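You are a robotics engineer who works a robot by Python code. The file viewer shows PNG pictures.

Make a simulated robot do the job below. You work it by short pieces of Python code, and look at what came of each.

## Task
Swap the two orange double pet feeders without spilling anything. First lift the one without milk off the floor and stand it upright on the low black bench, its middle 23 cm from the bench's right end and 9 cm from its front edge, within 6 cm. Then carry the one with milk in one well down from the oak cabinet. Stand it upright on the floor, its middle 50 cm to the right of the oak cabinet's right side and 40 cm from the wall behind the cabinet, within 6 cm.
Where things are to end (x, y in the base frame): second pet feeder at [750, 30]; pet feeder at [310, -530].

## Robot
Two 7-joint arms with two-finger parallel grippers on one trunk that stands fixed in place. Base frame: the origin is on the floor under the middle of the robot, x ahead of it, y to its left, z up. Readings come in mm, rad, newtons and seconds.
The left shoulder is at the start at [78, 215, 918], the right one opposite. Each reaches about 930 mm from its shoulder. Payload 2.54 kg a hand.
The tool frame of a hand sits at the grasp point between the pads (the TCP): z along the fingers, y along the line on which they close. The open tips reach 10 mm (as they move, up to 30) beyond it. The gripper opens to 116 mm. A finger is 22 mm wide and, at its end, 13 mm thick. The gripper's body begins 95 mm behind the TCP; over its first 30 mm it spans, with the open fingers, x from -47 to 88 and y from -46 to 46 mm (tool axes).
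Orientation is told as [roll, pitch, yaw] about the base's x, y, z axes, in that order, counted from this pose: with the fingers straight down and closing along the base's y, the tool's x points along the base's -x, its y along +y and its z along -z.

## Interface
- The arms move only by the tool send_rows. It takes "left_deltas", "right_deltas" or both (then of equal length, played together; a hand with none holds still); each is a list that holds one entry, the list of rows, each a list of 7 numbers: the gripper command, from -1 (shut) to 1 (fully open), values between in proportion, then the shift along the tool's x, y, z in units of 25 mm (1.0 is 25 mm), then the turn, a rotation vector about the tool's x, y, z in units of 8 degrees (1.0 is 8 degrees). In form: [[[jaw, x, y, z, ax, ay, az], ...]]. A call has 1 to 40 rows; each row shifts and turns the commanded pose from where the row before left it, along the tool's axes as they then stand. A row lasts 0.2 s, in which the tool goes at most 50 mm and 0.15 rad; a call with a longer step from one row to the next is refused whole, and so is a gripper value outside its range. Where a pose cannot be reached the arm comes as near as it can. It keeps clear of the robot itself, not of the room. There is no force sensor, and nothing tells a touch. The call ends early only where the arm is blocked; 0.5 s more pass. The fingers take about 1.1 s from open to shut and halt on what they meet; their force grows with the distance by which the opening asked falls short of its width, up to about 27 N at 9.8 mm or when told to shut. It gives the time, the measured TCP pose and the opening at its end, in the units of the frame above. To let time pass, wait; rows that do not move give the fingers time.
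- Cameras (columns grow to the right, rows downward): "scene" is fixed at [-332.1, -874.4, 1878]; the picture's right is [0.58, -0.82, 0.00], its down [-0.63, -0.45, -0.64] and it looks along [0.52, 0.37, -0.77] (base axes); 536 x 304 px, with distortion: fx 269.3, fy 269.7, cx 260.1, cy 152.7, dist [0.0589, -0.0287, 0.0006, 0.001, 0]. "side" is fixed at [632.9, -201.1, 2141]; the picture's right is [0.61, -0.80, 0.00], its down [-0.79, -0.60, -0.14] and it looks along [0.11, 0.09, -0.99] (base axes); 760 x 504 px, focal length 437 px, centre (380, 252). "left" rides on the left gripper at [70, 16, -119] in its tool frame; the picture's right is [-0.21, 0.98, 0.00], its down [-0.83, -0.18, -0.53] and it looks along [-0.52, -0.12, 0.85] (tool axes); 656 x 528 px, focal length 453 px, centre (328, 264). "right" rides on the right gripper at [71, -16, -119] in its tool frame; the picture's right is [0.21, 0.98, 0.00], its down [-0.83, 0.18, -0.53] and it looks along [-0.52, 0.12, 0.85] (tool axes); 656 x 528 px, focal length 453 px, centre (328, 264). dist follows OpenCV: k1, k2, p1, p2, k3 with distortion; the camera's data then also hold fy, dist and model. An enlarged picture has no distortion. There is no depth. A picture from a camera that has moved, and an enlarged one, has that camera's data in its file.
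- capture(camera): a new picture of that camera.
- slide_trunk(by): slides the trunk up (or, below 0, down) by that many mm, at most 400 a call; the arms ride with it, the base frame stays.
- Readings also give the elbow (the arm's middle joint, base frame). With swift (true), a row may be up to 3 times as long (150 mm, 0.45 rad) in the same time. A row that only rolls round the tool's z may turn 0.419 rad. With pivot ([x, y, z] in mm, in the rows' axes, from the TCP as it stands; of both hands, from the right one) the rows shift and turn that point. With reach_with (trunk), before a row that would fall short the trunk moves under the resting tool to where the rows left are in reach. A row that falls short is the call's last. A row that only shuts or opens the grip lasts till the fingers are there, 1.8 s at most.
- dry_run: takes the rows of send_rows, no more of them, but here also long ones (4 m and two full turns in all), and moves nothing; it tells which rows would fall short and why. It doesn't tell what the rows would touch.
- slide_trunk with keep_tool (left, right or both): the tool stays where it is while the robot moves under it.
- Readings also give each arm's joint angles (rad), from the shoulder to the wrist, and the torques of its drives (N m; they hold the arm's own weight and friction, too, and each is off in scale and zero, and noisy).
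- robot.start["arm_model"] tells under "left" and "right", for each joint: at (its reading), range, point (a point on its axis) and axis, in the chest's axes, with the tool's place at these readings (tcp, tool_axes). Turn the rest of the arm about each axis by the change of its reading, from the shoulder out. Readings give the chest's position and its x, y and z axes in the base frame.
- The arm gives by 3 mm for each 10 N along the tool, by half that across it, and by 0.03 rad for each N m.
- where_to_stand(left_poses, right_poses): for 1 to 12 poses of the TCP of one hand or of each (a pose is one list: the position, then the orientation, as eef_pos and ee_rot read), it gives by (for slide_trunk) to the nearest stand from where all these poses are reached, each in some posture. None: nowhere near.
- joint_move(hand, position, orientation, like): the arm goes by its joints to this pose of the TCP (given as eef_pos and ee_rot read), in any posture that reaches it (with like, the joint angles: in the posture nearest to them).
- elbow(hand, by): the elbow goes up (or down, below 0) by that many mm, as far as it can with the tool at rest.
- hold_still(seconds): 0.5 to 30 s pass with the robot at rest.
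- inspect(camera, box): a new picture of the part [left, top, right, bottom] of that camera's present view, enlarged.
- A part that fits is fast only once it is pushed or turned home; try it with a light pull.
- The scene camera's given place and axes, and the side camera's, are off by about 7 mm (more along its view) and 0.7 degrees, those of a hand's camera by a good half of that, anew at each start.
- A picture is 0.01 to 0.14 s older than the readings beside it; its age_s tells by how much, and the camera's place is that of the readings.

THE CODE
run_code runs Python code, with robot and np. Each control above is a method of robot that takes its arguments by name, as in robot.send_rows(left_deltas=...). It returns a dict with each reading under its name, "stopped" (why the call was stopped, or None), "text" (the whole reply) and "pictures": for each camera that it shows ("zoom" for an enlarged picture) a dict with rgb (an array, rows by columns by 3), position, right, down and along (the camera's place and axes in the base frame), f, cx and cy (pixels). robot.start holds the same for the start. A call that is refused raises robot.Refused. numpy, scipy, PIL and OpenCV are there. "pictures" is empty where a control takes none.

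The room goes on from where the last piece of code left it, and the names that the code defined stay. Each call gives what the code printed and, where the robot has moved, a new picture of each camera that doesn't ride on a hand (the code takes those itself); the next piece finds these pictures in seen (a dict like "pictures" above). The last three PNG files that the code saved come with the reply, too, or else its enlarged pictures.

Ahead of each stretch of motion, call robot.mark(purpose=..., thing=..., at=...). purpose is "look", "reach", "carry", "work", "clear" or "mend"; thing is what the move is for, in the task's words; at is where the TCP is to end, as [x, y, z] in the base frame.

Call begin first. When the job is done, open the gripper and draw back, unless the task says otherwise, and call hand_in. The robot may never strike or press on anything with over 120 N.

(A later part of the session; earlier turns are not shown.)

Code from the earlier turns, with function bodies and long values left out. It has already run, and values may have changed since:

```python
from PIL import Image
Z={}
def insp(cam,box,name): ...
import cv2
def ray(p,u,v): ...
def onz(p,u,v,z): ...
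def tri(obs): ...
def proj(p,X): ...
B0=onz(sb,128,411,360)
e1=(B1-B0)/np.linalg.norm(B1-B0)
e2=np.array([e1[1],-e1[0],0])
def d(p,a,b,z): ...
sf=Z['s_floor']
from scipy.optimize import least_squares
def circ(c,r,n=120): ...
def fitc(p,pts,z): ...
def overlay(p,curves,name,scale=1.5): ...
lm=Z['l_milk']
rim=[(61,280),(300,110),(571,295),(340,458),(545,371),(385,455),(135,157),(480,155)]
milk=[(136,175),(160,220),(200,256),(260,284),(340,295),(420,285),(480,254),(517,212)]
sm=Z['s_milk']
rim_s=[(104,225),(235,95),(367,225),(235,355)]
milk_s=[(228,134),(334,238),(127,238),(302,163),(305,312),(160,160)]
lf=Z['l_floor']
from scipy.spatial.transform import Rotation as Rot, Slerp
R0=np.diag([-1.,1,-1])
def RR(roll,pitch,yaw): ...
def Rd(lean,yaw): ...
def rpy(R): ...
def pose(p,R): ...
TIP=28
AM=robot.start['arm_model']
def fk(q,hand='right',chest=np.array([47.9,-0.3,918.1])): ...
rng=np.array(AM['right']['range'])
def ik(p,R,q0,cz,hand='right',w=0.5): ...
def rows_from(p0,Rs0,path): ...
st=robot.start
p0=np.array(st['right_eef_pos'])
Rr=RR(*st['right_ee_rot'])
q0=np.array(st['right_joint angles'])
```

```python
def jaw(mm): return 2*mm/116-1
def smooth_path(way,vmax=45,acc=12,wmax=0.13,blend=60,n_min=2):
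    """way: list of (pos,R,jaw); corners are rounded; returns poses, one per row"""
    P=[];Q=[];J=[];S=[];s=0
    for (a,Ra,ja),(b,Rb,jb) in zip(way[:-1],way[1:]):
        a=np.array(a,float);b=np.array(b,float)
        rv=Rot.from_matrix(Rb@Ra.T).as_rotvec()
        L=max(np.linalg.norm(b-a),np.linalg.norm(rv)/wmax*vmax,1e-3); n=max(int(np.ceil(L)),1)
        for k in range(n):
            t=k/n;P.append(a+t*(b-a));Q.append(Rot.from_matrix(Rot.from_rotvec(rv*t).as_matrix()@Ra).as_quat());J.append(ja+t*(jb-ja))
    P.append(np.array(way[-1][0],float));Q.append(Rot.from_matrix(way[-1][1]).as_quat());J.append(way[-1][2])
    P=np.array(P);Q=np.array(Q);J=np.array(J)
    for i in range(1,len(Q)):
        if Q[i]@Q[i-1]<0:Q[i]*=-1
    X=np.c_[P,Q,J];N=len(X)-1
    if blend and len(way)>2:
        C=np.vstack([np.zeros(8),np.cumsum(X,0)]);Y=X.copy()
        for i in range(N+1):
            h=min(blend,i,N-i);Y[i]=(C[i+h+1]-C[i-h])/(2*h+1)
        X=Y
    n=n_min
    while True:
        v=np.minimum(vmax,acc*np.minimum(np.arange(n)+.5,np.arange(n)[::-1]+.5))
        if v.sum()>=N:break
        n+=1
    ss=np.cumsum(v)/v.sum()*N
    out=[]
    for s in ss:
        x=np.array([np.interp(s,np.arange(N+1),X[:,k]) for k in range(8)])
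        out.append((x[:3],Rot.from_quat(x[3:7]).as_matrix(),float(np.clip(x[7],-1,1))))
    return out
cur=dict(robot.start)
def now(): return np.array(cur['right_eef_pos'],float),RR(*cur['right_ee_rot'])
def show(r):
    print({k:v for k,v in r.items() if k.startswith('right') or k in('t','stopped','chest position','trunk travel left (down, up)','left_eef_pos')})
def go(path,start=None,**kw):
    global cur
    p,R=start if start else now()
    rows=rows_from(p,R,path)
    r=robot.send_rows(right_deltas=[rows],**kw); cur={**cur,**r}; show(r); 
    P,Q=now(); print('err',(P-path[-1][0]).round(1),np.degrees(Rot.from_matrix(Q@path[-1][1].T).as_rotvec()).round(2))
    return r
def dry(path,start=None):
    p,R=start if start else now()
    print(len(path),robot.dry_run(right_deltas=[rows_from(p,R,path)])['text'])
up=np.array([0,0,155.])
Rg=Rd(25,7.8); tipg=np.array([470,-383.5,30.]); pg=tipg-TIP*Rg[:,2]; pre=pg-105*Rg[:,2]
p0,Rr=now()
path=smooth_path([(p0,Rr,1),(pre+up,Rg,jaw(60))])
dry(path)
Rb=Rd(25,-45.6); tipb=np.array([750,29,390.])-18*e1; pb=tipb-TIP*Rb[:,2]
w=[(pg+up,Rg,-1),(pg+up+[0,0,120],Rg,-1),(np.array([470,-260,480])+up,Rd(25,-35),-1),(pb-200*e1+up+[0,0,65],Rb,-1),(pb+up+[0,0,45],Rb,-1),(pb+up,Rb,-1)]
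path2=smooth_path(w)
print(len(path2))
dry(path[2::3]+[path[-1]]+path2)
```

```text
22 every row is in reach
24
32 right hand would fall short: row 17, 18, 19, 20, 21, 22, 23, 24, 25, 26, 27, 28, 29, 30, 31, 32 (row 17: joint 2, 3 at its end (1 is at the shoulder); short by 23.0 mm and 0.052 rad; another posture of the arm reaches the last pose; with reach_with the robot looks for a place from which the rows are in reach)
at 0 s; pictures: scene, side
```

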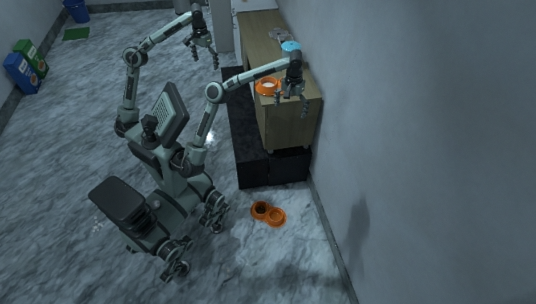

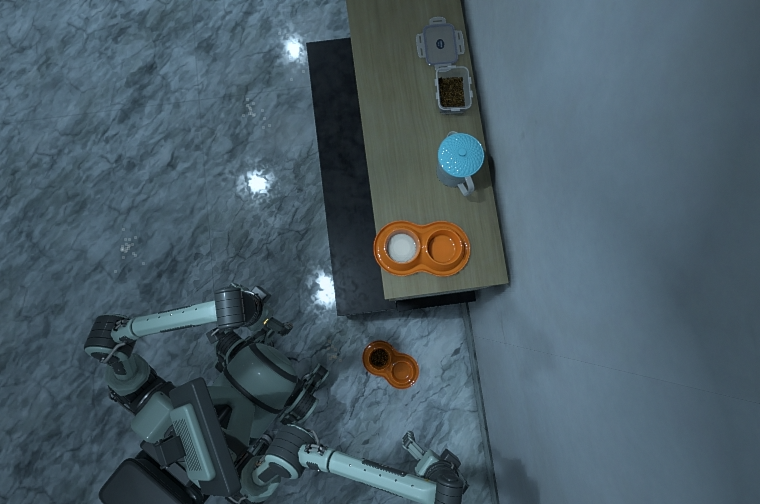

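```python
np.set_printoptions(suppress=True,linewidth=160)
def ee(P): 
    P=np.array(P); return np.array([(P-B0)@e1,(P-B0)@e2,P[2]]).round()
q=np.array([1.06,-0.35,-0.6,0.54,-0.1,-1.53,1.32])
for P,Q,j in path2[::-1][::2]+[(pre+up,Rg,0)]:
    q,e,pts=ik(P-up,Q,q,763,w=1.0); print((P-up).round(),q.round(2),round(e,1),'elbow',pts[3].round())
print()
cands=[]
for seed in ([0.2,0.3,-0.5,1.3,0,-0.8,0.3],[0.3,0.6,-0.9,1.3,0.3,-0.6,0.3],[0.6,0.8,-1.4,1.3,0.8,-0.6,0.3],[0.1,0.2,0,1.3,0,-0.6,0],[0.6,0.8,-1.4,1.3,-1.5,0.6,2.0]):
    qq,e,pts=ik(pre,Rg,np.array(seed),763,w=0.5); cands.append(qq)
    ts=np.linspace(0,1,21); F=[fk(q0+t*(qq-q0),chest=np.array([47.9,-.3,763])) for t in ts]
    a=F[0][0];b=F[-1][0];u=(b-a)/np.linalg.norm(b-a)
    dev=max(np.linalg.norm(np.cross(f[0]-a,u)) for f in F)
    print(qq.round(2),round(e,1),'elbow',pts[3].round(),'dev',round(dev),'minz',round(min(f[0][2] for f in F)))
    print([ee(f[0]).tolist() for f in F[::4]])
```

```text
[729.  25. 415.] [ 1.07 -0.34 -0.56  0.57 -0.09 -1.56  1.37] 0.0 elbow [373. -88. 622.]
[729.  25. 439.] [ 1.09 -0.34 -0.56  0.63 -0.08 -1.62  1.36] 0.0 elbow [375. -90. 626.]
[694.  -9. 465.] [ 0.94 -0.22 -0.58  1.04 -0.09 -1.84  1.31] 0.0 elbow [ 362. -129.  576.]
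[633. -69. 474.] [ 0.68 -0.2  -0.4   1.48 -0.34 -2.01  1.07] 0.0 elbow [ 308. -137.  510.]
[ 573. -132.  480.] [ 0.46 -0.32 -0.18  1.82 -0.65 -2.01  0.68] 0.0 elbow [ 242. -101.  475.]
[ 518. -200.  480.] [ 0.32 -0.32 -0.06  2.1  -0.66 -2.01  0.38] 0.0 elbow [ 201. -104.  454.]
[ 476. -259.  461.] [ 0.19 -0.22  0.08  2.27 -0.48 -1.99  0.19] 0.0 elbow [ 163. -139.  431.]
[ 467. -297.  391.] [ 0.02 -0.15  0.23  2.23 -0.21 -1.77  0.04] 0.0 elbow [ 105. -166.  417.]
[ 463. -330.  310.] [-0.1  -0.07  0.34  2.07  0.04 -1.53 -0.15] 0.0 elbow [  63. -199.  413.]
[ 460. -363.  230.] [-0.15  0.04  0.39  1.83  0.26 -1.31 -0.38] 0.0 elbow [  45. -238.  415.]
[ 458. -383.  147.] [-0.13  0.12  0.39  1.54  0.4  -1.09 -0.59] 0.0 elbow [  51. -263.  417.]
[ 458. -385.   78.] [-0.07  0.13  0.38  1.27  0.44 -0.9  -0.69] 0.0 elbow [  71. -267.  416.]
[ 414. -391.  151.] [-0.25  0.12  0.43  1.63  0.46 -1.09 -0.63] 0.0 elbow [  11. -264.  422.]

[-0.28  0.88 -0.35  1.63  0.63 -0.65  0.25] 0.0 elbow [  33. -480.  537.] dev 332 minz 151
[[-339.0, 252.0, 960.0], [-552.0, 359.0, 845.0], [-635.0, 390.0, 952.0], [-406.0, 474.0, 976.0], [-158.0, 461.0, 607.0], [-303.0, 155.0, 151.0]]
[-0.05  1.08 -0.77  1.63  0.54 -0.51  0.62] 0.0 elbow [  83. -517.  585.] dev 332 minz 151
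[[-339.0, 252.0, 960.0], [-587.0, 335.0, 884.0], [-645.0, 330.0, 1050.0], [-342.0, 409.0, 1085.0], [-77.0, 422.0, 654.0], [-303.0, 155.0, 151.0]]
[ 0.18  1.16 -1.11  1.63  0.44 -0.45  0.87] 0.0 elbow [ 115. -528.  610.] dev 350 minz 151
[[-339.0, 252.0, 960.0], [-608.0, 314.0, 920.0], [-635.0, 278.0, 1123.0], [-281.0, 349.0, 1150.0], [-18.0, 383.0, 674.0], [-303.0, 155.0, 151.0]]
[-0.35  0.49  0.08  1.63  0.6  -0.89 -0.22] 0.0 elbow [  -8. -382.  467.] dev 317 minz 151
[[-339.0, 252.0, 960.0], [-502.0, 382.0, 824.0], [-578.0, 447.0, 859.0], [-419.0, 522.0, 833.0], [-226.0, 474.0, 523.0], [-303.0, 155.0, 151.0]]
[ 1.05  1.11 -2.26  1.63 -0.09 -0.38  1.81] 0.0 elbow [ 219. -522.  668.] dev 477 minz 151
[[-339.0, 252.0, 960.0], [-655.0, 218.0, 1050.0], [-546.0, 48.0, 1317.0], [-56.0, 94.0, 1246.0], [128.0, 234.0, 658.0], [-303.0, 155.0, 151.0]]
at 0 s; pictures: none, as the robot has not moved
```

```python
ch=np.array([47.9,-.3,763])
def evalpath(qa,qb,ch=ch,n=21):
    F=[fk(qa+t*(qb-qa),chest=ch) for t in np.linspace(0,1,n)]
    P=np.array([f[0] for f in F]);u=(P[-1]-P[0])/np.linalg.norm(P[-1]-P[0])
    dev=np.linalg.norm(np.cross(P-P[0],u),axis=1).max();L=np.linalg.norm(np.diff(P,axis=0),axis=1).sum()
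    return dev,L,F
def iksw(p,R,q3,seed,cz=763):
    c=np.array([47.9,-.3,cz])
    def f(q):
        P,Q,_=fk(q,'right',c); return np.r_[P-p,200*Rot.from_matrix(Q@R.T).as_rotvec(),100*(q[2]-q3)]
    r=least_squares(f,np.clip(seed,rng[:,0]+1e-3,rng[:,1]-1e-3),bounds=(rng[:,0],rng[:,1])); return r.x,np.linalg.norm(r.fun)
for seedq in ([-0.35,0.49,0.08,1.63,0.6,-0.89,-0.22],[0.5,-0.2,1.5,1.63,1,0.9,1.5]):
  for q3 in (-0.4,0,0.4,0.8,1.2,1.6,2.0,2.4):
    qq,e=iksw(pre,Rg,q3,np.array(seedq)); dev,L,F=evalpath(q0,qq)
    print(q3,qq.round(2),round(e,1),'dev',round(dev),'L',round(L),'elbow',F[-1][2][3].round())
```

```text
-0.4 [-0.26  0.91 -0.4   1.63  0.62 -0.63  0.3 ] 0.0 dev 333 L 1795 elbow [  39. -487.  544.]
0 [-0.35  0.57  0.    1.63  0.62 -0.84 -0.13] 0.0 dev 321 L 1515 elbow [  -4. -405.  480.]
0.4 [-0.26  0.14  0.4   1.63  0.47 -1.08 -0.6 ] 0.0 dev 316 L 1277 elbow [   7. -273.  425.]
0.8 [-0.03 -0.19  0.8   1.63  0.26 -1.23 -1.02] 0.0 dev 317 L 1171 elbow [  80. -164.  416.]
1.2 [ 0.25 -0.37  1.2   1.63  0.06 -1.28 -1.37] 0.0 dev 314 L 1128 elbow [ 168. -108.  442.]
1.6 [ 0.56 -0.4   1.6   1.62 -0.12 -1.29 -1.68] 3.1 dev 312 L 1107 elbow [253. -97. 483.]
2.0 [ 0.87 -0.35  2.    1.63 -0.3  -1.21 -1.99] 0.0 dev 303 L 1082 elbow [ 328. -113.  539.]
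2.4 [ 1.15 -0.15  2.4   1.63 -0.47 -1.08 -2.34] 0.0 dev 291 L 1057 elbow [ 389. -177.  606.]
-0.4 [-0.28  0.02  0.16  1.68  2.86  0.97  3.  ] 104.6 dev 243 L 988 elbow [   0. -227.  421.]
0 [-0.27 -0.02  0.21  1.68  2.86  0.95  3.  ] 88.5 dev 237 L 982 elbow [   4. -214.  420.]
0.4 [ 0.06 -0.33  0.72  1.65  2.86  1.17  2.34] 73.7 dev 176 L 917 elbow [ 112. -115.  429.]
0.8 [ 0.28 -0.4   1.06  1.63  2.86  1.24  2.01] 55.4 dev 177 L 915 elbow [178. -95. 449.]
1.2 [ 0.48 -0.4   1.38  1.6   2.86  1.29  1.72] 36.6 dev 191 L 931 elbow [234. -97. 473.]
1.6 [ 0.67 -0.4   1.68  1.62  2.86  1.26  1.44] 16.9 dev 213 L 957 elbow [280. -97. 502.]
2.0 [ 0.87 -0.35  2.    1.63  2.84  1.21  1.15] 0.0 dev 233 L 983 elbow [ 328. -113.  539.]
2.4 [ 1.15 -0.15  2.4   1.63  2.67  1.08  0.8 ] 0.0 dev 238 L 985 elbow [ 389. -177.  606.]
at 0 s; pictures: none, as the robot has not moved
```

```python
from scipy.optimize import minimize
def cost(qb,verbose=False):
    dev,L,F=evalpath(q0,qb,n=11)
    P,Q,pts=F[-1]
    ang=np.linalg.norm(Rot.from_matrix(Q@Rg.T).as_rotvec())
    rot=sum(np.linalg.norm(Rot.from_matrix(a[1]@b[1].T).as_rotvec()) for a,b in zip(F[:-1],F[1:]))
    e2max=max((f[0]-B0)@e2 for f in F); e1max=max((f[0]-B0)@e1 for f in F)
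    c=L+np.linalg.norm(P-pre)+100*(ang+rot)+.1*max(0,dev-175)**2+.1*max(0,e2max-450)**2+.1*max(0,e1max+180)**2+.05*max(0,200-P[2])**2
    if verbose: print('dev',round(dev),'L',round(L),'rest',round(np.linalg.norm(P-pre)),'ang',round(ang,2),'rot',round(rot,2),P.round(),Q[:,2].round(2),'elbow',pts[3].round(),'e2max',round(e2max))
    return c
res={}
for q3max in (0.5,0.0,-0.4):
    b=[(-1,2.8),(0.05,2.3),(-2.3,q3max),(0.3,2.3),(-2.5,2.5),(-1.8,-0.35),(-2.5,2.5)]
    best=None
    for seed in ([0.5,0.2,min(0.3,q3max),1.0,0.5,-0.4,0],[-0.2,0.4,min(0.2,q3max),1.6,0.5,-0.5,-0.2]):
        r=minimize(cost,seed,bounds=b,method='L-BFGS-B',options=dict(maxiter=40))
        if best is None or r.fun<best.fun: best=r
    res[q3max]=best.x; print(q3max,best.x.round(2),round(best.fun)); cost(best.x,True)
```

```text
0.5 [-0.78  0.05  0.5   2.12 -1.14 -0.35  1.58] 1918
dev 193 L 920 rest 304 ang 1.3 rot 5.33 [ 320. -537.  400.] [ 0.72 -0.67 -0.15] elbow [-155. -242.  502.] e2max 381
0.0 [-0.84  0.05  0.    2.21 -1.67 -0.35  2.36] 2157
dev 200 L 1183 rest 263 ang 1.36 rot 5.14 [ 380. -297.  394.] [ 0.94 -0.31 -0.14] elbow [-170. -233.  515.] e2max 348
-0.4 [ 0.18  0.05 -0.4   2.15 -1.95 -1.52  1.66] 2635
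dev 196 L 1234 rest 583 ang 2.41 rot 5.07 [ 430. -313.  728.] [ 0.14 -0.9   0.42] elbow [ 158. -225.  422.] e2max 364
at 0 s; pictures: none, as the robot has not moved
```

```python
robot.mark(purpose='reach',thing='the pet feeder without milk, on the floor',at=[float(x) for x in pg.round()])
like=[-0.35,0.57,0.0,1.63,0.62,-0.84,-0.13]
try:
    r=robot.joint_move(hand='right',position=[float(x) for x in pre+up],orientation=[float(x) for x in rpy(Rg)],like=like)
    cur={**cur,**r}; print(r['text'])
except robot.Refused as ex: print('refused',ex)
```

```text
t: 9.6
left_eef_pos: [481.0, 7.8, 1146.7]
left_ee_rot: [-0.002, -0.002, 0.002]
left_finger_gap: 115.9
left_joint angles: [2.642, 0.023, -2.108, 0.822, -0.485, 2.011, -2.393]
left_joint torques: [12.52, 2.52, 4.02, -4.11, 0.04, -0.06, 0.11]
left_elbow: [254.7, 204.2, 1221.7]
right_eef_pos: [415.2, -391.2, 304.4]
right_ee_rot: [-0.001, -0.438, 0.135]
right_finger_gap: 116.3
right_joint angles: [-0.353, 0.59, -0.016, 1.632, 0.62, -0.824, -0.108]
right_joint torques: [5.18, 6.31, 5.21, 7.04, -0.03, 0.64, 0.02]
right_elbow: [-5.7, -409.9, 639.1]
trunk travel left (down, up): [-155.0, 134.0]
chest position: [47.9, -0.3, 917.8]
chest axes: [[1.0, 0.0, 0.0], [0.0, 1.0, 0.0], [0.0, 0.0, 1.0]]
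at 10 s; pictures: scene, side
```

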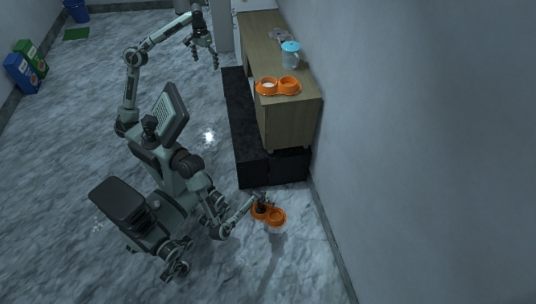

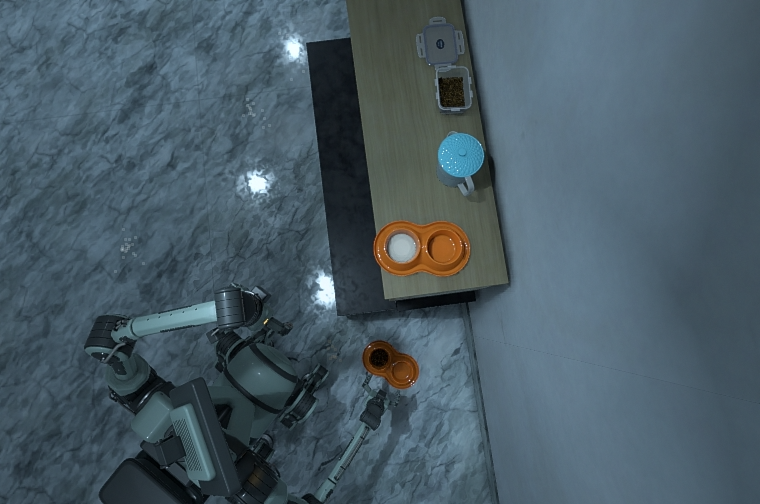

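```python
def cap(name,cam='right'):
    p=robot.capture(camera=cam)['pictures'][cam]; Z[name]=p; Image.fromarray(p['rgb']).save(name+'.png'); return p
cap('h1')
r=robot.slide_trunk(by=-155); cur={**cur,**r}; show(r)
cap('h2')
```

```text
{'stopped': None, 't': 12.0, 'left_eef_pos': [480.4, 8.7, 992.4], 'right_eef_pos': [414.7, -390.2, 150.3], 'right_ee_rot': [0.0, -0.438, 0.133], 'right_finger_gap': 116.3, 'right_joint angles': [-0.351, 0.585, -0.012, 1.632, 0.618, -0.827, -0.11], 'right_joint torques': [6.13, 6.53, 4.75, 6.51, 0.13, 0.64, 0.0], 'right_elbow': [-3.5, -406.2, 480.5], 'trunk travel left (down, up)': [0.0, 289.0], 'chest position': [48.9, -0.3, 763.2]}
at 12 s; pictures: scene, side, h1.png, h2.png
```

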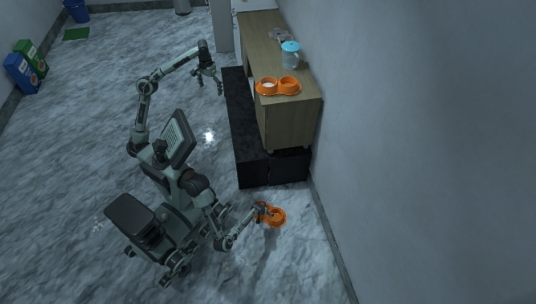

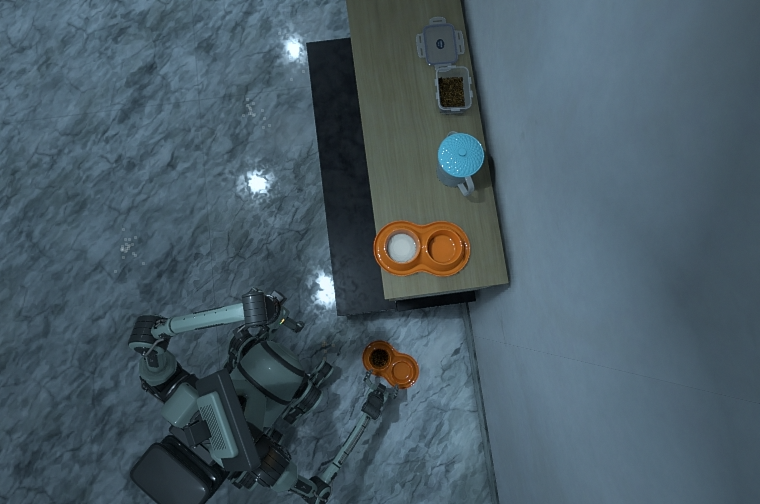

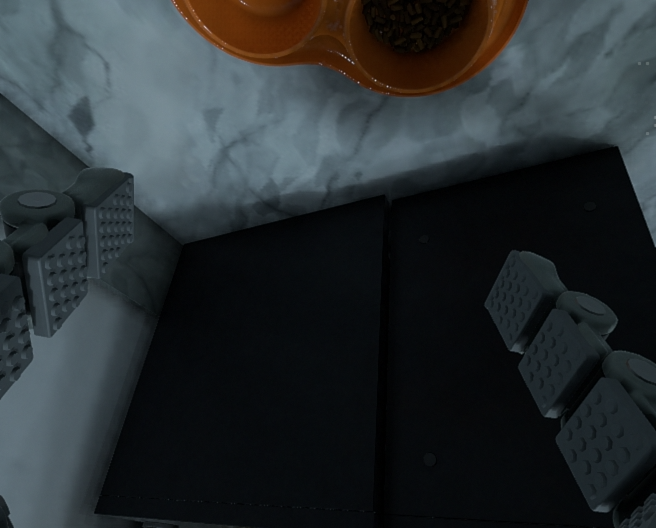

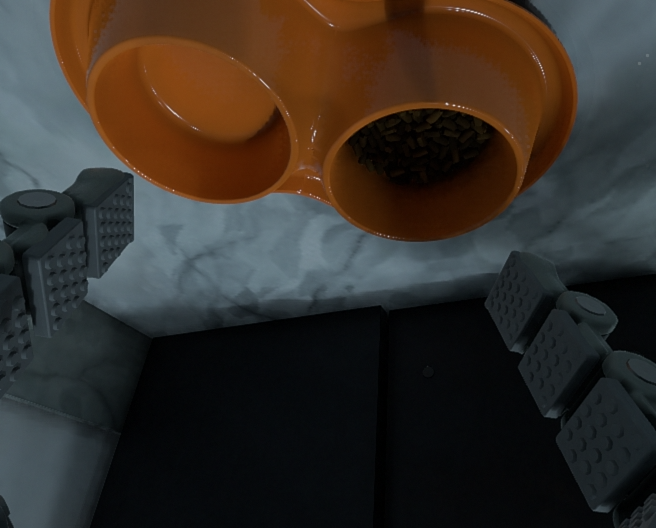

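```python
insp('right',[70,20,330,229],'h2a')
insp('right',[300,70,560,279],'h2b')
a=robot.inspect(camera='right',box=[0,150,170,360])['pictures']['zoom'];b=robot.inspect(camera='right',box=[470,235,656,440])['pictures']['zoom']
Z['fa']=a;Z['fb']=b
g=lambda im:(255*(im/255.)**0.6).astype(np.uint8)
Image.fromarray(np.hstack([g(a['rgb']),g(b['rgb'])])).save('fing.png')
```

```text
h2a (528, 656, 3) {'position': array([ 302.9, -419.3,  230.1]), 'right': array([-0.3201,  0.943 , -0.0909]), 'down': array([0.4947, 0.2481, 0.8328]), 'along': array([ 0.8079,  0.2216, -0.546 ]), 'f': 1143.4, 'cx': 651.0, 'cy': 616.0, 'age_s': 0.038}
h2b (528, 656, 3) {'position': array([ 302.9, -419.3,  230.1]), 'right': array([-0.3201,  0.943 , -0.0909]), 'down': array([0.4947, 0.2481, 0.8328]), 'along': array([ 0.8079,  0.2216, -0.546 ]), 'f': 1143.4, 'cx': 70.6, 'cy': 489.8, 'age_s': 0.038}
at 12 s; pictures: h2a.png, h2b.png, fing.png
```

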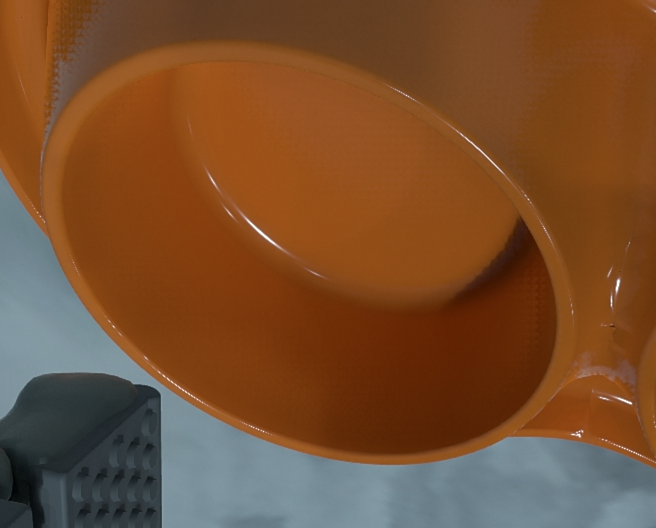

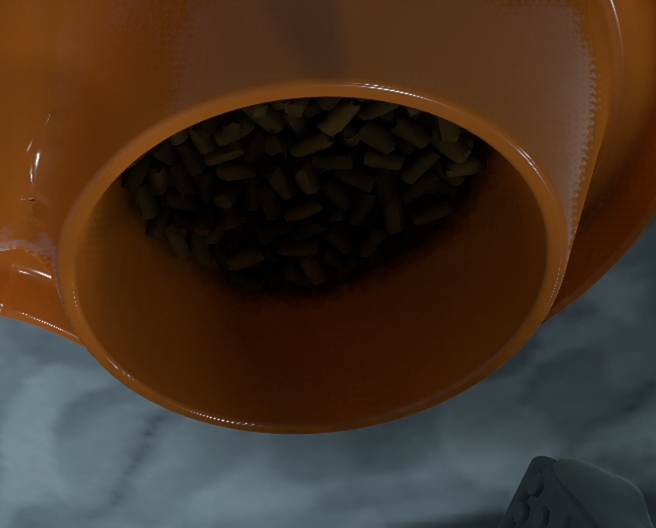

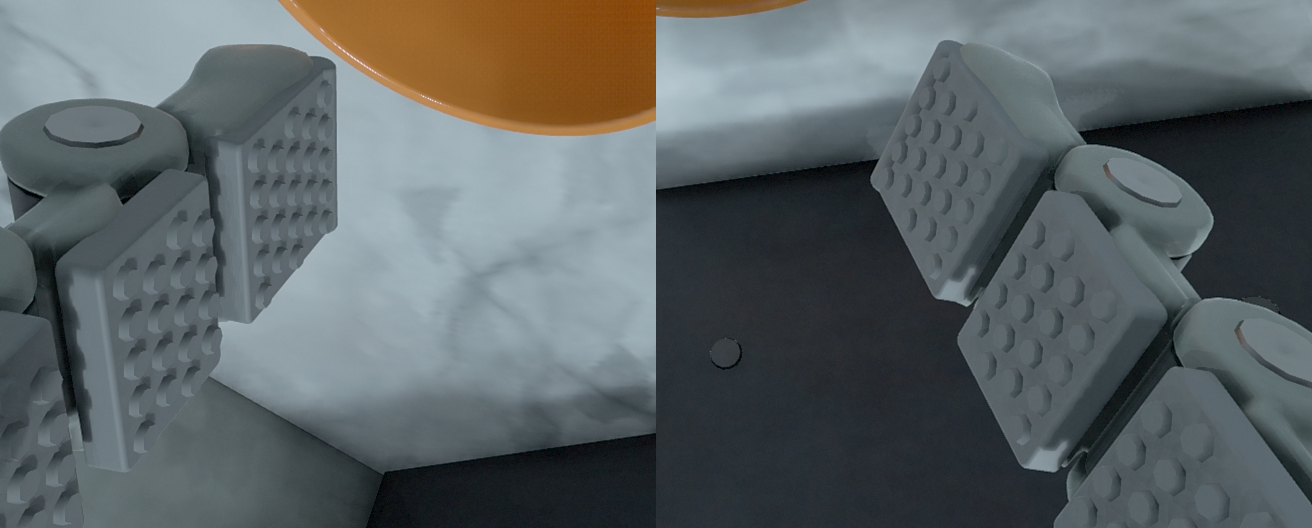

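```python
def totool(p,u,v,y):
    P,R=now(); o,dd=ray(p,u,v); o=R.T@(o-P); dd=R.T@dd; return (o+dd*(y-o[1])/dd[1]).round(1)
for uv in [(336,62),(337,228),(243,143),(247,322)]: print(totool(Z['fa'],*uv,-58))
for uv in [(288,42),(215,182),(366,150),(282,298)]: print(totool(Z['fb'],*uv,58))
ra=[(62,190),(100,92),(220,60),(340,80),(450,140),(520,215),(556,315),(525,405),(390,453),(250,420),(130,335)]
rao=[(44,180),(150,370),(250,433),(395,465),(510,437),(575,320),(220,40)]
rb=[(330,97),(220,114),(122,173),(75,275),(130,372),(290,424),(450,385),(547,250),(490,145),(420,108)]
rbo=[(56,265),(80,343),(290,434),(450,399),(542,323),(568,240),(330,80)]
for z in (50,53,56,59):
    print(z,fitc(Z['h2a'],ra,z),fitc(Z['h2a'],rao,z),fitc(Z['h2b'],rb,z),fitc(Z['h2b'],rbo,z))
for z in (50,53,56,59):
    print('h1',z,fitc(Z['h1'],[(347,20),(360,70),(410,90),(460,72),(490,30),(495,5)],z))
```

```text
[ 12.4 -58.    1.4]
[ -9.4 -58.    1.1]
[ 13.6 -58.  -22.7]
[ -6.2 -58.  -24.2]
[11.7 58.   1.6]
[-10.6  58.    2.1]
[ 12.2  58.  -21.5]
[ -8.9  58.  -21.7]
50 (array([ 483.7, -448.9,   50.1]), np.float64(1.3)) (array([ 484.2, -448.2,   54. ]), np.float64(0.6)) (array([ 468.6, -326. ,   50.3]), np.float64(0.4)) (array([ 469.1, -325.9,   54.5]), np.float64(0.2))
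53 (array([ 480.7, -448.4,   49.3]), np.float64(1.3)) (array([ 481.2, -447.7,   53.1]), np.float64(0.6)) (array([ 465.8, -327.5,   49.5]), np.float64(0.4)) (array([ 466.3, -327.5,   53.6]), np.float64(0.2))
56 (array([ 477.7, -447.9,   48.4]), np.float64(1.3)) (array([ 478.2, -447.3,   52.2]), np.float64(0.6)) (array([ 463. , -329.1,   48.6]), np.float64(0.4)) (array([ 463.6, -329. ,   52.7]), np.float64(0.2))
59 (array([ 474.7, -447.4,   47.6]), np.float64(1.3)) (array([ 475.2, -446.8,   51.3]), np.float64(0.6)) (array([ 460.3, -330.7,   47.8]), np.float64(0.4)) (array([ 460.8, -330.6,   51.8]), np.float64(0.2))
h1 50 (array([ 466.1, -327.5,   53.2]), np.float64(1.5))
h1 53 (array([ 464.6, -328.3,   52.7]), np.float64(1.5))
h1 56 (array([ 463.1, -329.1,   52.2]), np.float64(1.4))
h1 59 (array([ 461.7, -330. ,   51.7]), np.float64(1.4))
at 12 s; pictures: none, as the robot has not moved
```

```python
Rg=Rd(25,7.0); fw=np.array([np.cos(np.radians(7)),np.sin(np.radians(7)),0])
tipg=np.array([470.9,-388.4,30.5])+3*fw
pg=tipg-Rg@np.array([1.2,0,22])
mid=pg-55*Rg[:,2]
p,R=now()
path=smooth_path([(p,R,jaw(52)),(mid,Rg,jaw(52))],vmax=14,acc=6)
print(len(path),pg,mid)
robot.mark(purpose='reach',thing='the pet feeder without milk, on the floor',at=[float(x) for x in pg.round()])
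go(path); cmd=(mid,Rg)
cap('h3')
```

```text
7 [ 465.72880238 -389.03494323   50.94591323] [ 442.65805527 -391.86767478  100.79284152]
{'stopped': None, 't': 13.8, 'left_eef_pos': [480.4, 8.9, 992.3], 'right_eef_pos': [442.7, -392.9, 103.7], 'right_ee_rot': [0.001, -0.438, 0.123], 'right_finger_gap': 52.0, 'right_joint angles': [-0.201, 0.532, -0.093, 1.395, 0.632, -0.738, -0.188], 'right_joint torques': [7.97, 6.77, 4.44, 6.66, 0.08, 0.57, 0.04], 'right_elbow': [37.2, -390.7, 462.3], "right joints allow a turn about the tool's z of": [1.396, -5.411], 'trunk travel left (down, up)': [0.0, 289.0], 'chest position': [48.9, -0.3, 763.1]}
err [ 0.  -1.   2.9] [ 0.06 -0.09  0.07]
at 14 s; pictures: scene, side, h3.png
```

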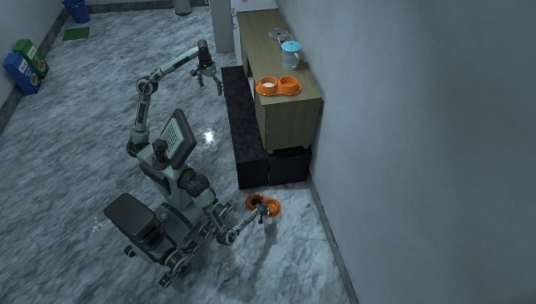

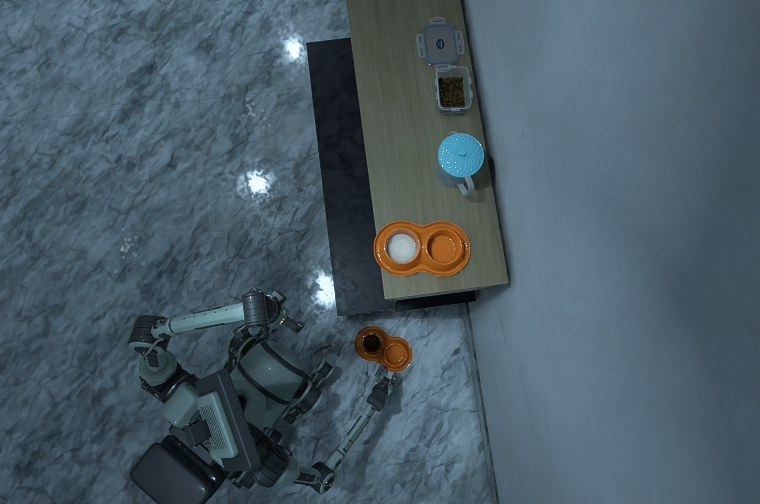

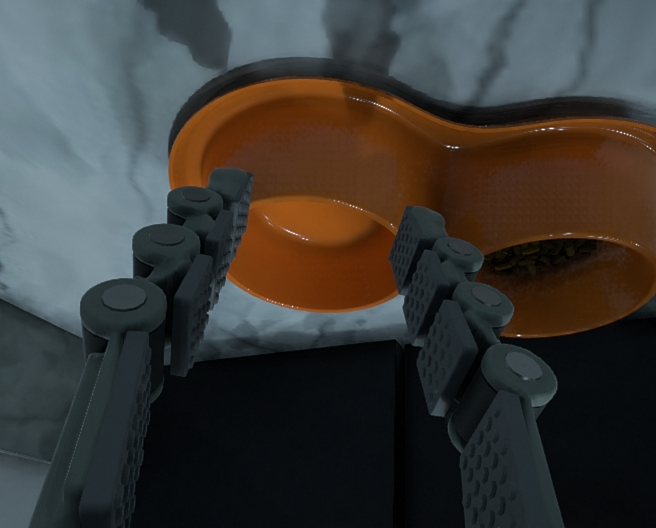

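```python
print(cur['text'])
insp('side',[330,305,440,395],'s_floor2')
insp('scene',[215,175,305,250],'c_floor2')
print(np.array(rows_from(p,R,path)).round(2))
```

```text
t: 13.8
left_eef_pos: [480.4, 8.9, 992.3]
left_ee_rot: [-0.004, -0.002, 0.002]
left_finger_gap: 115.9
left_joint angles: [2.642, 0.023, -2.112, 0.824, -0.483, 2.011, -2.393]
left_joint torques: [12.14, 2.7, 3.86, -4.77, 0.05, -0.05, 0.08]
left_elbow: [255.8, 205.5, 1065.7]
right_eef_pos: [442.7, -392.9, 103.7]
right_ee_rot: [0.001, -0.438, 0.123]
right_finger_gap: 52.0
right_joint angles: [-0.201, 0.532, -0.093, 1.395, 0.632, -0.738, -0.188]
right_joint torques: [7.97, 6.77, 4.44, 6.66, 0.08, 0.57, 0.04]
right_elbow: [37.2, -390.7, 462.3]
right joints allow a turn about the tool's z of: [1.396, -5.411]
trunk travel left (down, up): [0.0, 289.0]
chest position: [48.9, -0.3, 763.1]
chest axes: [[1.0, 0.0, 0.0], [0.0, 1.0, 0.0], [0.0, 0.0, 1.0]]
s_floor2 (504, 760, 3) {'position': array([ 632.9, -201.1, 2141. ]), 'right': array([ 0.6064, -0.7952,  0.    ]), 'down': array([-0.7873, -0.6003, -0.1408]), 'along': array([ 0.1119,  0.0853, -0.99  ]), 'f': 2447.4, 'cx': 352.0, 'cy': -296.8, 'age_s': 0.083}
c_floor2 (306, 536, 3) {'position': array([-332.1, -874.4, 1878. ]), 'right': array([ 0.5775, -0.8164,  0.    ]), 'down': array([-0.6291, -0.445 , -0.6373]), 'along': array([ 0.5203,  0.368 , -0.7706]), 'f': 1111.6, 'cx': 268.4, 'cy': -91.7, 'age_s': 0.061}
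[[-0.1  -0.01 -0.01  0.1   0.    0.    0.  ]
 [-0.1  -0.02 -0.03  0.31  0.    0.    0.01]
 [-0.1  -0.03 -0.05  0.48  0.01  0.    0.01]
 [-0.1  -0.03 -0.04  0.48  0.01  0.    0.01]
 [-0.1  -0.03 -0.04  0.48  0.01  0.    0.01]
 [-0.1  -0.02 -0.03  0.31  0.    0.    0.01]
 [-0.1  -0.01 -0.01  0.1   0.    0.    0.  ]]
at 14 s; pictures: s_floor2.png, c_floor2.png
```

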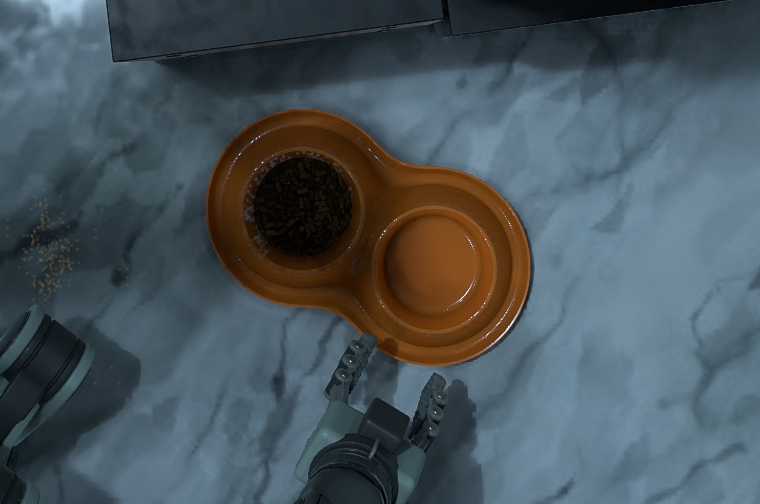

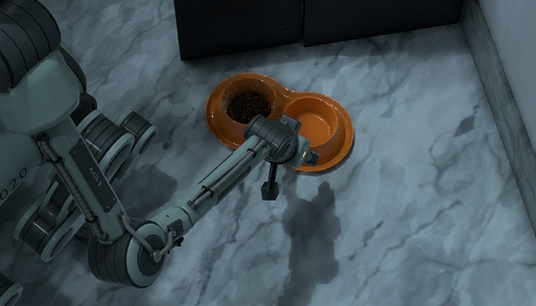

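```python
insp('right',[190,150,440,351],'h3a')
insp('right',[406,170,656,371],'h3b')
for n in('h3a','h3b'): Image.fromarray(g(Z[n]['rgb'])).save(n+'.png')
sf2=Z['s_floor2']
print(onz(sf2,304,208,56),onz(sf2,434,270,56))
print(onz(sf,305,232,56),onz(sf,436,309,56))
```

```text
h3a (528, 656, 3) {'position': array([ 331.1, -423.3,  181. ]), 'right': array([-0.3149,  0.9449, -0.09  ]), 'down': array([0.4941, 0.2441, 0.8343]), 'along': array([ 0.8103,  0.2183, -0.5438]), 'f': 1189.2, 'cx': 362.1, 'cy': 299.4, 'age_s': 0.042}
h3b (528, 656, 3) {'position': array([ 331.1, -423.3,  181. ]), 'right': array([-0.3149,  0.9449, -0.09  ]), 'down': array([0.4941, 0.2441, 0.8343]), 'along': array([ 0.8103,  0.2183, -0.5438]), 'f': 1189.2, 'cx': -204.7, 'cy': 246.9, 'age_s': 0.042}
[ 505.26517223 -247.99877161   56.        ] [ 530.71922175 -364.96311258   56.        ]
[ 467.46075786 -326.39879185   56.        ] [ 482.85057304 -443.51857598   56.        ]
at 14 s; pictures: h3a.png, h3b.png
```

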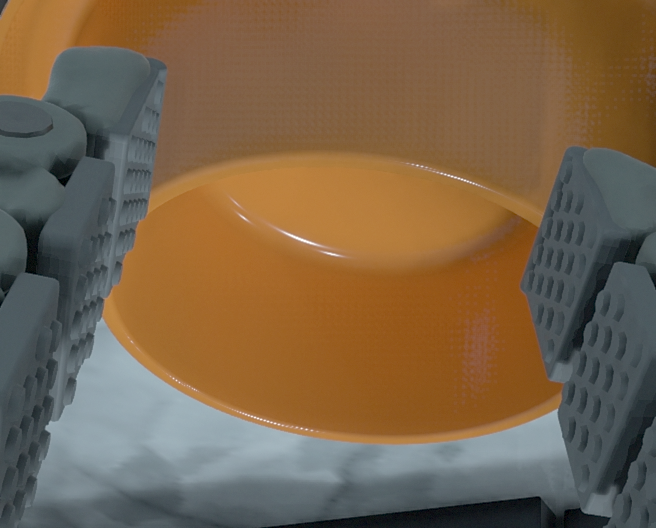

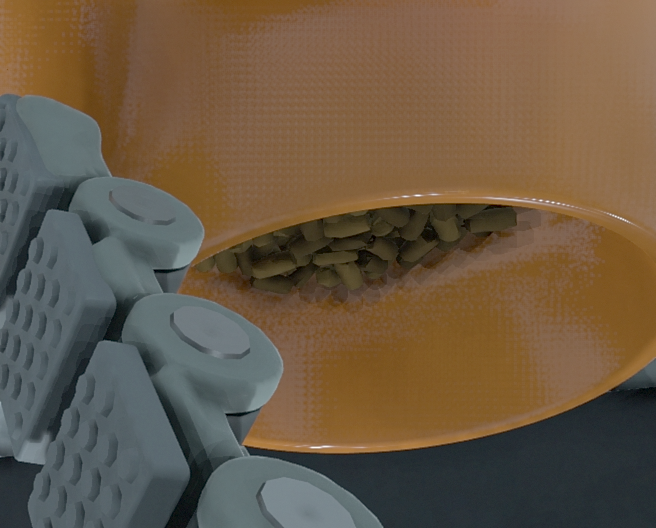

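```python
for uv in [(167,66),(150,190),(128,137),(112,290)]: print(totool(Z['h3a'],*uv,-26))
for uv in [(568,149),(521,288),(600,235),(549,380)]: print(totool(Z['h3a'],*uv,26))
rao=[(104,322),(160,380),(260,425),(400,444),(500,431),(560,408),(330,151),(200,170)]
rb=[(193,266),(300,225),(440,204),(560,213),(630,241),(620,372),(500,420),(340,445)]
rbo=[(260,449),(340,453),(500,432),(610,391),(654,360),(440,190),(300,208)]
for z in (53,56,59):
    print(z,fitc(Z['h3a'],rao,z),fitc(Z['h3b'],rb,z),fitc(Z['h3b'],rbo,z))
```

```text
[ 23.  -26.   -3.4]
[  8.2 -26.   -2.9]
[ 27.6 -26.  -30.7]
[ 11.1 -26.  -28. ]
[ 9.5 26.  28.7]
[-12.9  26.   28.3]
[10. 26.  4.]
[-10.7  26.    2.8]
53 (array([ 531.4, -370.2,   54.1]), np.float64(0.3)) (array([ 502.6, -250.7,   50.1]), np.float64(1.1)) (array([ 503.3, -251. ,   54.9]), np.float64(0.3))
56 (array([ 526.7, -371.5,   52.8]), np.float64(0.3)) (array([ 498.6, -254.8,   48.9]), np.float64(1.1)) (array([ 499.2, -255. ,   53.6]), np.float64(0.3))
59 (array([ 522.1, -372.7,   51.5]), np.float64(0.3)) (array([ 494.5, -258.8,   47.7]), np.float64(1.1)) (array([ 495.2, -259. ,   52.3]), np.float64(0.3))
at 14 s; pictures: none, as the robot has not moved
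```

```python
TIP=29
Rg=Rd(25,12.7); fw=np.array([np.cos(np.radians(12.7)),np.sin(np.radians(12.7)),0])
tipg=np.array([513,-312.5,31])+3*fw
pg=tipg-Rg@np.array([0.5,0,TIP])
mid=pg-50*Rg[:,2]
p,R=now()
path=smooth_path([(p,R,jaw(52)),(mid,Rg,jaw(52))],vmax=25,acc=9)
print(len(path),pg,mid)
robot.mark(purpose='reach',thing='the pet feeder without milk, at its new place on the floor',at=[float(x) for x in pg.round()])
go(path)
cap('h4')
insp('right',[100,110,560,480],'h4a'); Image.fromarray(g(Z['h4a']['rgb'])).save('h4a.png')
```

```text
7 [ 504.41258823 -314.43525682   57.49423495] [ 483.79865256 -319.08080786  102.80962431]
{'stopped': None, 't': 16.3, 'left_eef_pos': [480.4, 8.8, 992.2], 'right_eef_pos': [481.6, -319.2, 99.7], 'right_ee_rot': [-0.006, -0.43, 0.221], 'right_finger_gap': 52.0, 'right_joint angles': [-0.079, 0.44, -0.194, 1.372, 0.508, -0.803, -0.164], 'right_joint torques': [10.11, 4.65, 3.62, 7.05, 0.15, 0.58, 0.01], 'right_elbow': [72.7, -357.4, 446.4], "right joints allow a turn about the tool's z of": [1.047, -5.236], 'trunk travel left (down, up)': [0.0, 289.0], 'chest position': [48.9, -0.3, 763.1]}
err [-2.2 -0.1 -3.1] [-0.38  0.29 -0.18]
h4a (528, 656, 3) {'position': array([ 374.1, -358.9,  179.5]), 'right': array([-0.4023,  0.9108, -0.0933]), 'down': array([0.4753, 0.2949, 0.829 ]), 'along': array([ 0.7824,  0.2891, -0.5515]), 'f': 646.3, 'cx': 325.1, 'cy': 219.8, 'age_s': 0.044}
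at 16 s; pictures: scene, side, h4.png, h4a.png
```

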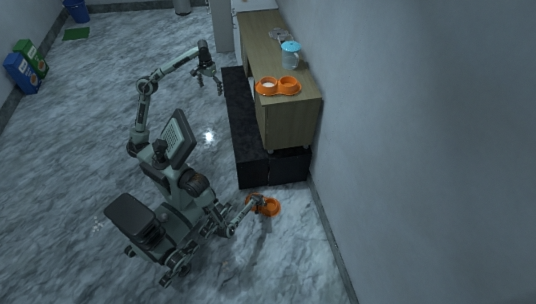

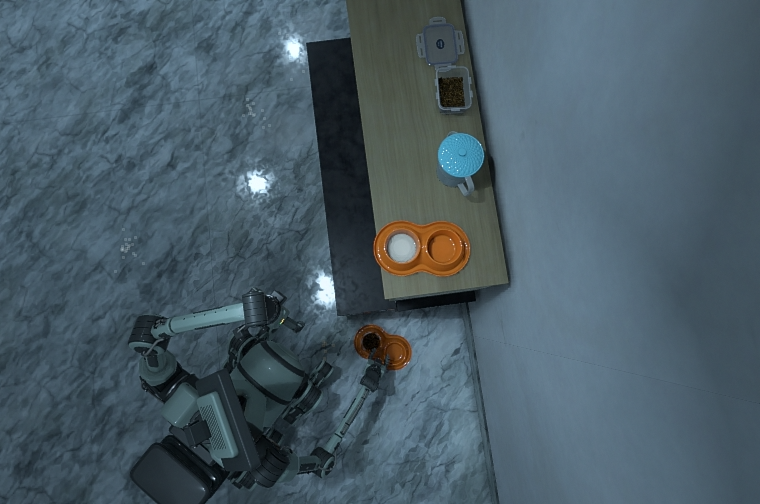

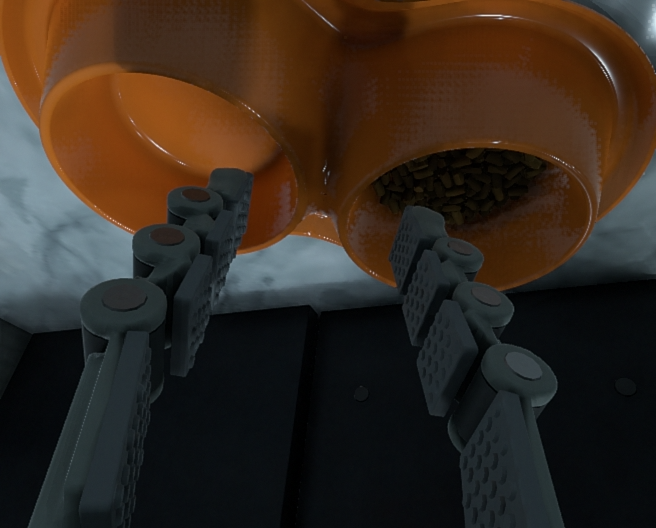

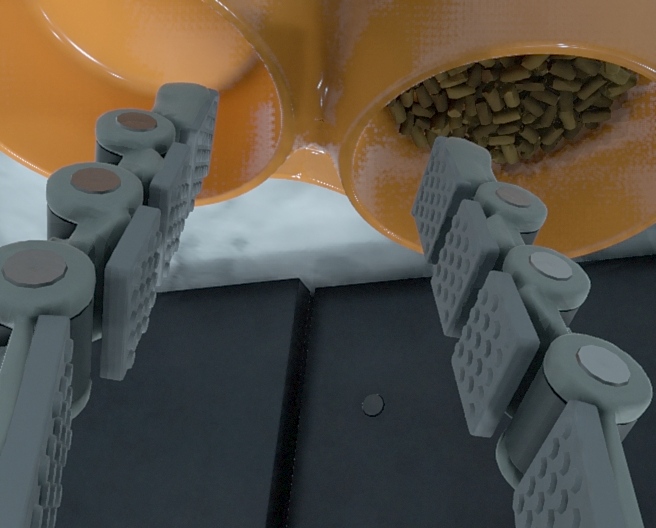

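```python
h=Z['h4']
ea=[(39,120),(60,80),(120,63),(200,82),(270,124),(307,195),(280,241),(245,252),(130,230),(70,187)]
eb=[(337,225),(360,184),(420,152),(490,140),(560,157),(598,210),(570,260),(520,288),(392,286),(352,258)]
for z in (54,56,58): 
    a=fitc(h,ea,z);b=fitc(h,eb,z);print(z,a,b,(a[0]+b[0])/2,np.linalg.norm((a[0]-b[0])[:2]),np.degrees(np.arctan2(a[0][0]-b[0][0],b[0][1]-a[0][1])))
```

```text
54 (array([ 528.1, -370.5,   52.1]), np.float64(1.3)) (array([ 500.6, -251.7,   53.5]), np.float64(1.4)) [ 514.35 -311.1    52.8 ] 121.94133835578484 13.033356325913841
56 (array([ 525.6, -370.3,   51.3]), np.float64(1.3)) (array([ 498.6, -253.4,   52.6]), np.float64(1.4)) [ 512.1  -311.85   51.95] 119.97753956470353 13.005355052460434
58 (array([ 523.2, -370.1,   50.5]), np.float64(1.2)) (array([ 496.6, -255.2,   51.8]), np.float64(1.3)) [ 509.9  -312.65   51.15] 117.93884008247669 13.034671032270714
at 16 s; pictures: none, as the robot has not moved
```

```python
Rg=Rd(25,13.0); fw=np.array([np.cos(np.radians(13)),np.sin(np.radians(13)),0])
tipg=np.array([512.5,-311.8,31])+3*fw
pg=tipg-Rg@np.array([0.5,0,TIP])
p,R=now()
path=smooth_path([(p,R,jaw(52)),(pg+[-0.5,0,-1],Rg,jaw(52))],vmax=16,acc=8)
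robot.mark(purpose='reach',thing='the pet feeder without milk, by the bridge between its wells',at=[float(x) for x in pg.round()])
go(path); print(pg)
cap('h5')
```

```text
{'stopped': None, 't': 17.8, 'left_eef_pos': [480.4, 8.8, 992.2], 'right_eef_pos': [505.3, -311.4, 57.2], 'right_ee_rot': [0.002, -0.44, 0.229], 'right_finger_gap': 52.0, 'right_joint angles': [0.045, 0.379, -0.248, 1.117, 0.55, -0.677, -0.26], 'right_joint torques': [11.18, 4.24, 3.24, 7.51, 0.02, 0.5, 0.09], 'right_elbow': [111.4, -340.6, 437.6], "right joints allow a turn about the tool's z of": [1.047, -5.585], 'trunk travel left (down, up)': [0.0, 289.0], 'chest position': [48.9, -0.3, 763.1]}
err [1.9 2.4 0.7] [ 0.15 -0.18  0.17]
[ 503.92283887 -313.78019367   57.49423495]
at 18 s; pictures: scene, side, h5.png
```

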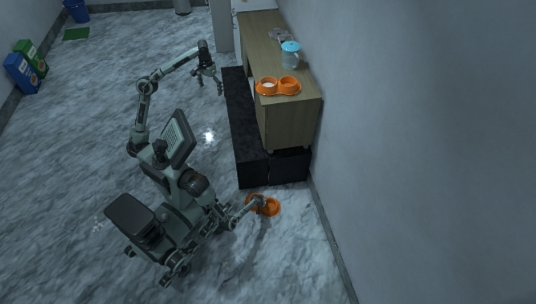

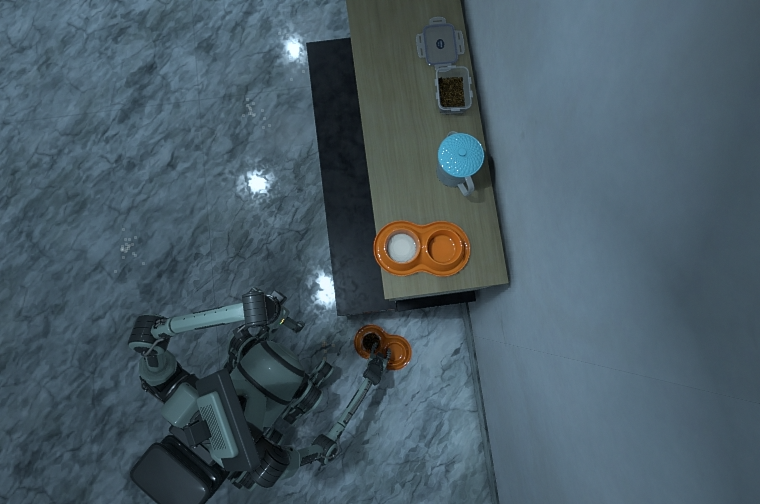

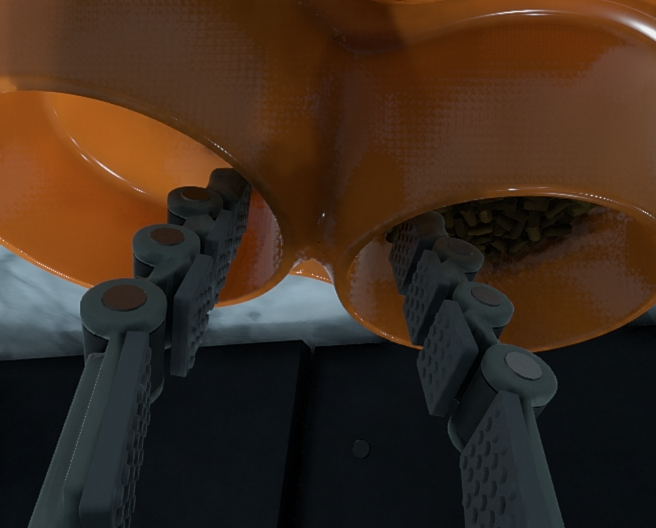

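```python
r=robot.send_rows(right_deltas=[[[-1,0,0,0,0,0,0]]]); cur={**cur,**r}; show(r)
cap('h6')
pG,RG=now()
# feeder frame (centre on the floor) in the tool frame
def Rz(a): return Rot.from_euler('z',np.radians(a)).as_matrix()
Fp=RG.T@(np.array([512.5,-311.3,0])-pG); FR=RG.T@Rz(13.0)
def hold(c,yaw): 
    R=Rz(yaw)@FR.T; return np.array(c,float)-R@Fp,R
def EE(a,b,z): q=B0+a*e1+b*e2; return np.array([q[0],q[1],z])
print(ee([512.5,-311.3,0]))
w=[(pG,RG,-1),(*hold([508,-313,70],13),-1),(*hold(EE(-225,110,300),-15),-1),(*hold(EE(-215,70,420),-42),-1),(*hold(EE(0,65,425),-45.6),-1),(*hold(EE(210,82,400),-45.6),-1),(*hold(EE(212,88,360),-45.6),-1)]
path=smooth_path(w,vmax=36,acc=9,blend=40)
dry(path)
```

```text
{'stopped': None, 't': 19.1, 'left_eef_pos': [480.4, 8.8, 992.1], 'right_eef_pos': [505.0, -311.3, 57.4], 'right_ee_rot': [0.005, -0.439, 0.228], 'right_finger_gap': 35.1, 'right_joint angles': [0.045, 0.382, -0.248, 1.117, 0.559, -0.679, -0.265], 'right_joint torques': [11.81, 4.69, 3.24, 7.27, 0.11, 0.64, 0.02], 'right_elbow': [110.4, -340.2, 441.3], "right joints allow a turn about the tool's z of": [1.047, -5.585], 'trunk travel left (down, up)': [0.0, 289.0], 'chest position': [48.9, -0.3, 763.1]}
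[-177.  167.    0.]
30 every row is in reach
at 19 s; pictures: scene, side, h6.png
```

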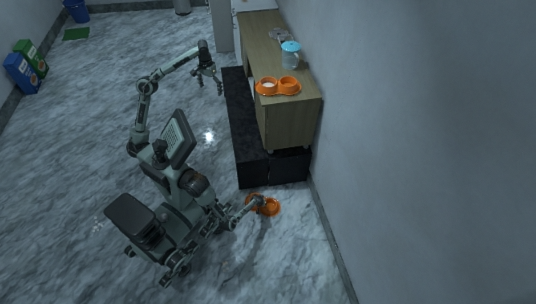

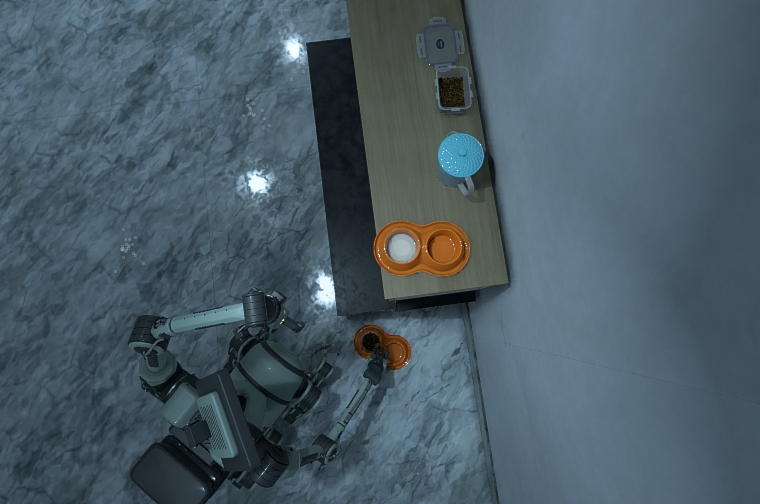

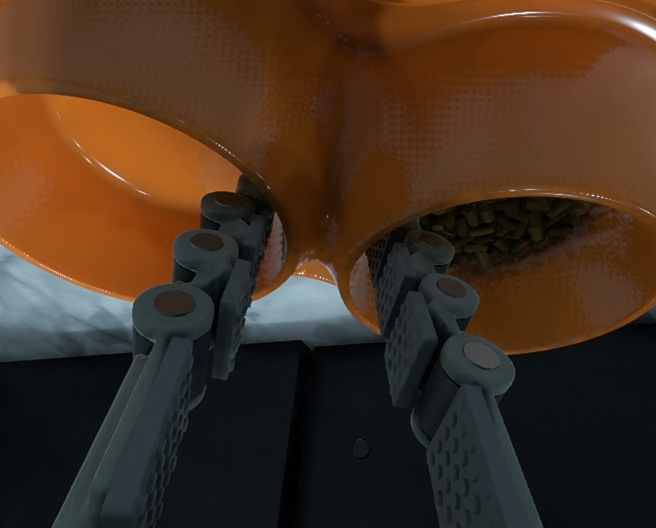

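```python
robot.mark(purpose='carry',thing='the pet feeder without milk, to the low black bench',at=[float(x) for x in hold(EE(215,88,360),-45.6)[0].round()])
path=smooth_path([(pG,RG,-1),(*hold([508,-313,60],13),-1)],vmax=18,acc=6)
go(path)
cap('h7')
Image.fromarray(g(((Z['h6']['rgb'].astype(float)+Z['h7']['rgb'])/2))).save('blend.png')
```

```text
{'stopped': None, 't': 20.8, 'left_eef_pos': [480.4, 8.7, 992.0], 'right_eef_pos': [500.9, -314.7, 116.2], 'right_ee_rot': [0.003, -0.439, 0.228], 'right_finger_gap': 35.1, 'right_joint angles': [-0.04, 0.447, -0.206, 1.384, 0.522, -0.841, -0.161], 'right_joint torques': [11.96, 4.95, 4.09, 7.8, 0.08, 0.6, 0.06], 'right_elbow': [85.0, -360.4, 444.8], "right joints allow a turn about the tool's z of": [1.047, -5.236], 'trunk travel left (down, up)': [0.0, 289.0], 'chest position': [48.9, -0.3, 763.1]}
err [ 0.4 -1.7 -1.2] [-0.1  -0.02 -0.05]
at 21 s; pictures: scene, side, h7.png, blend.png
```

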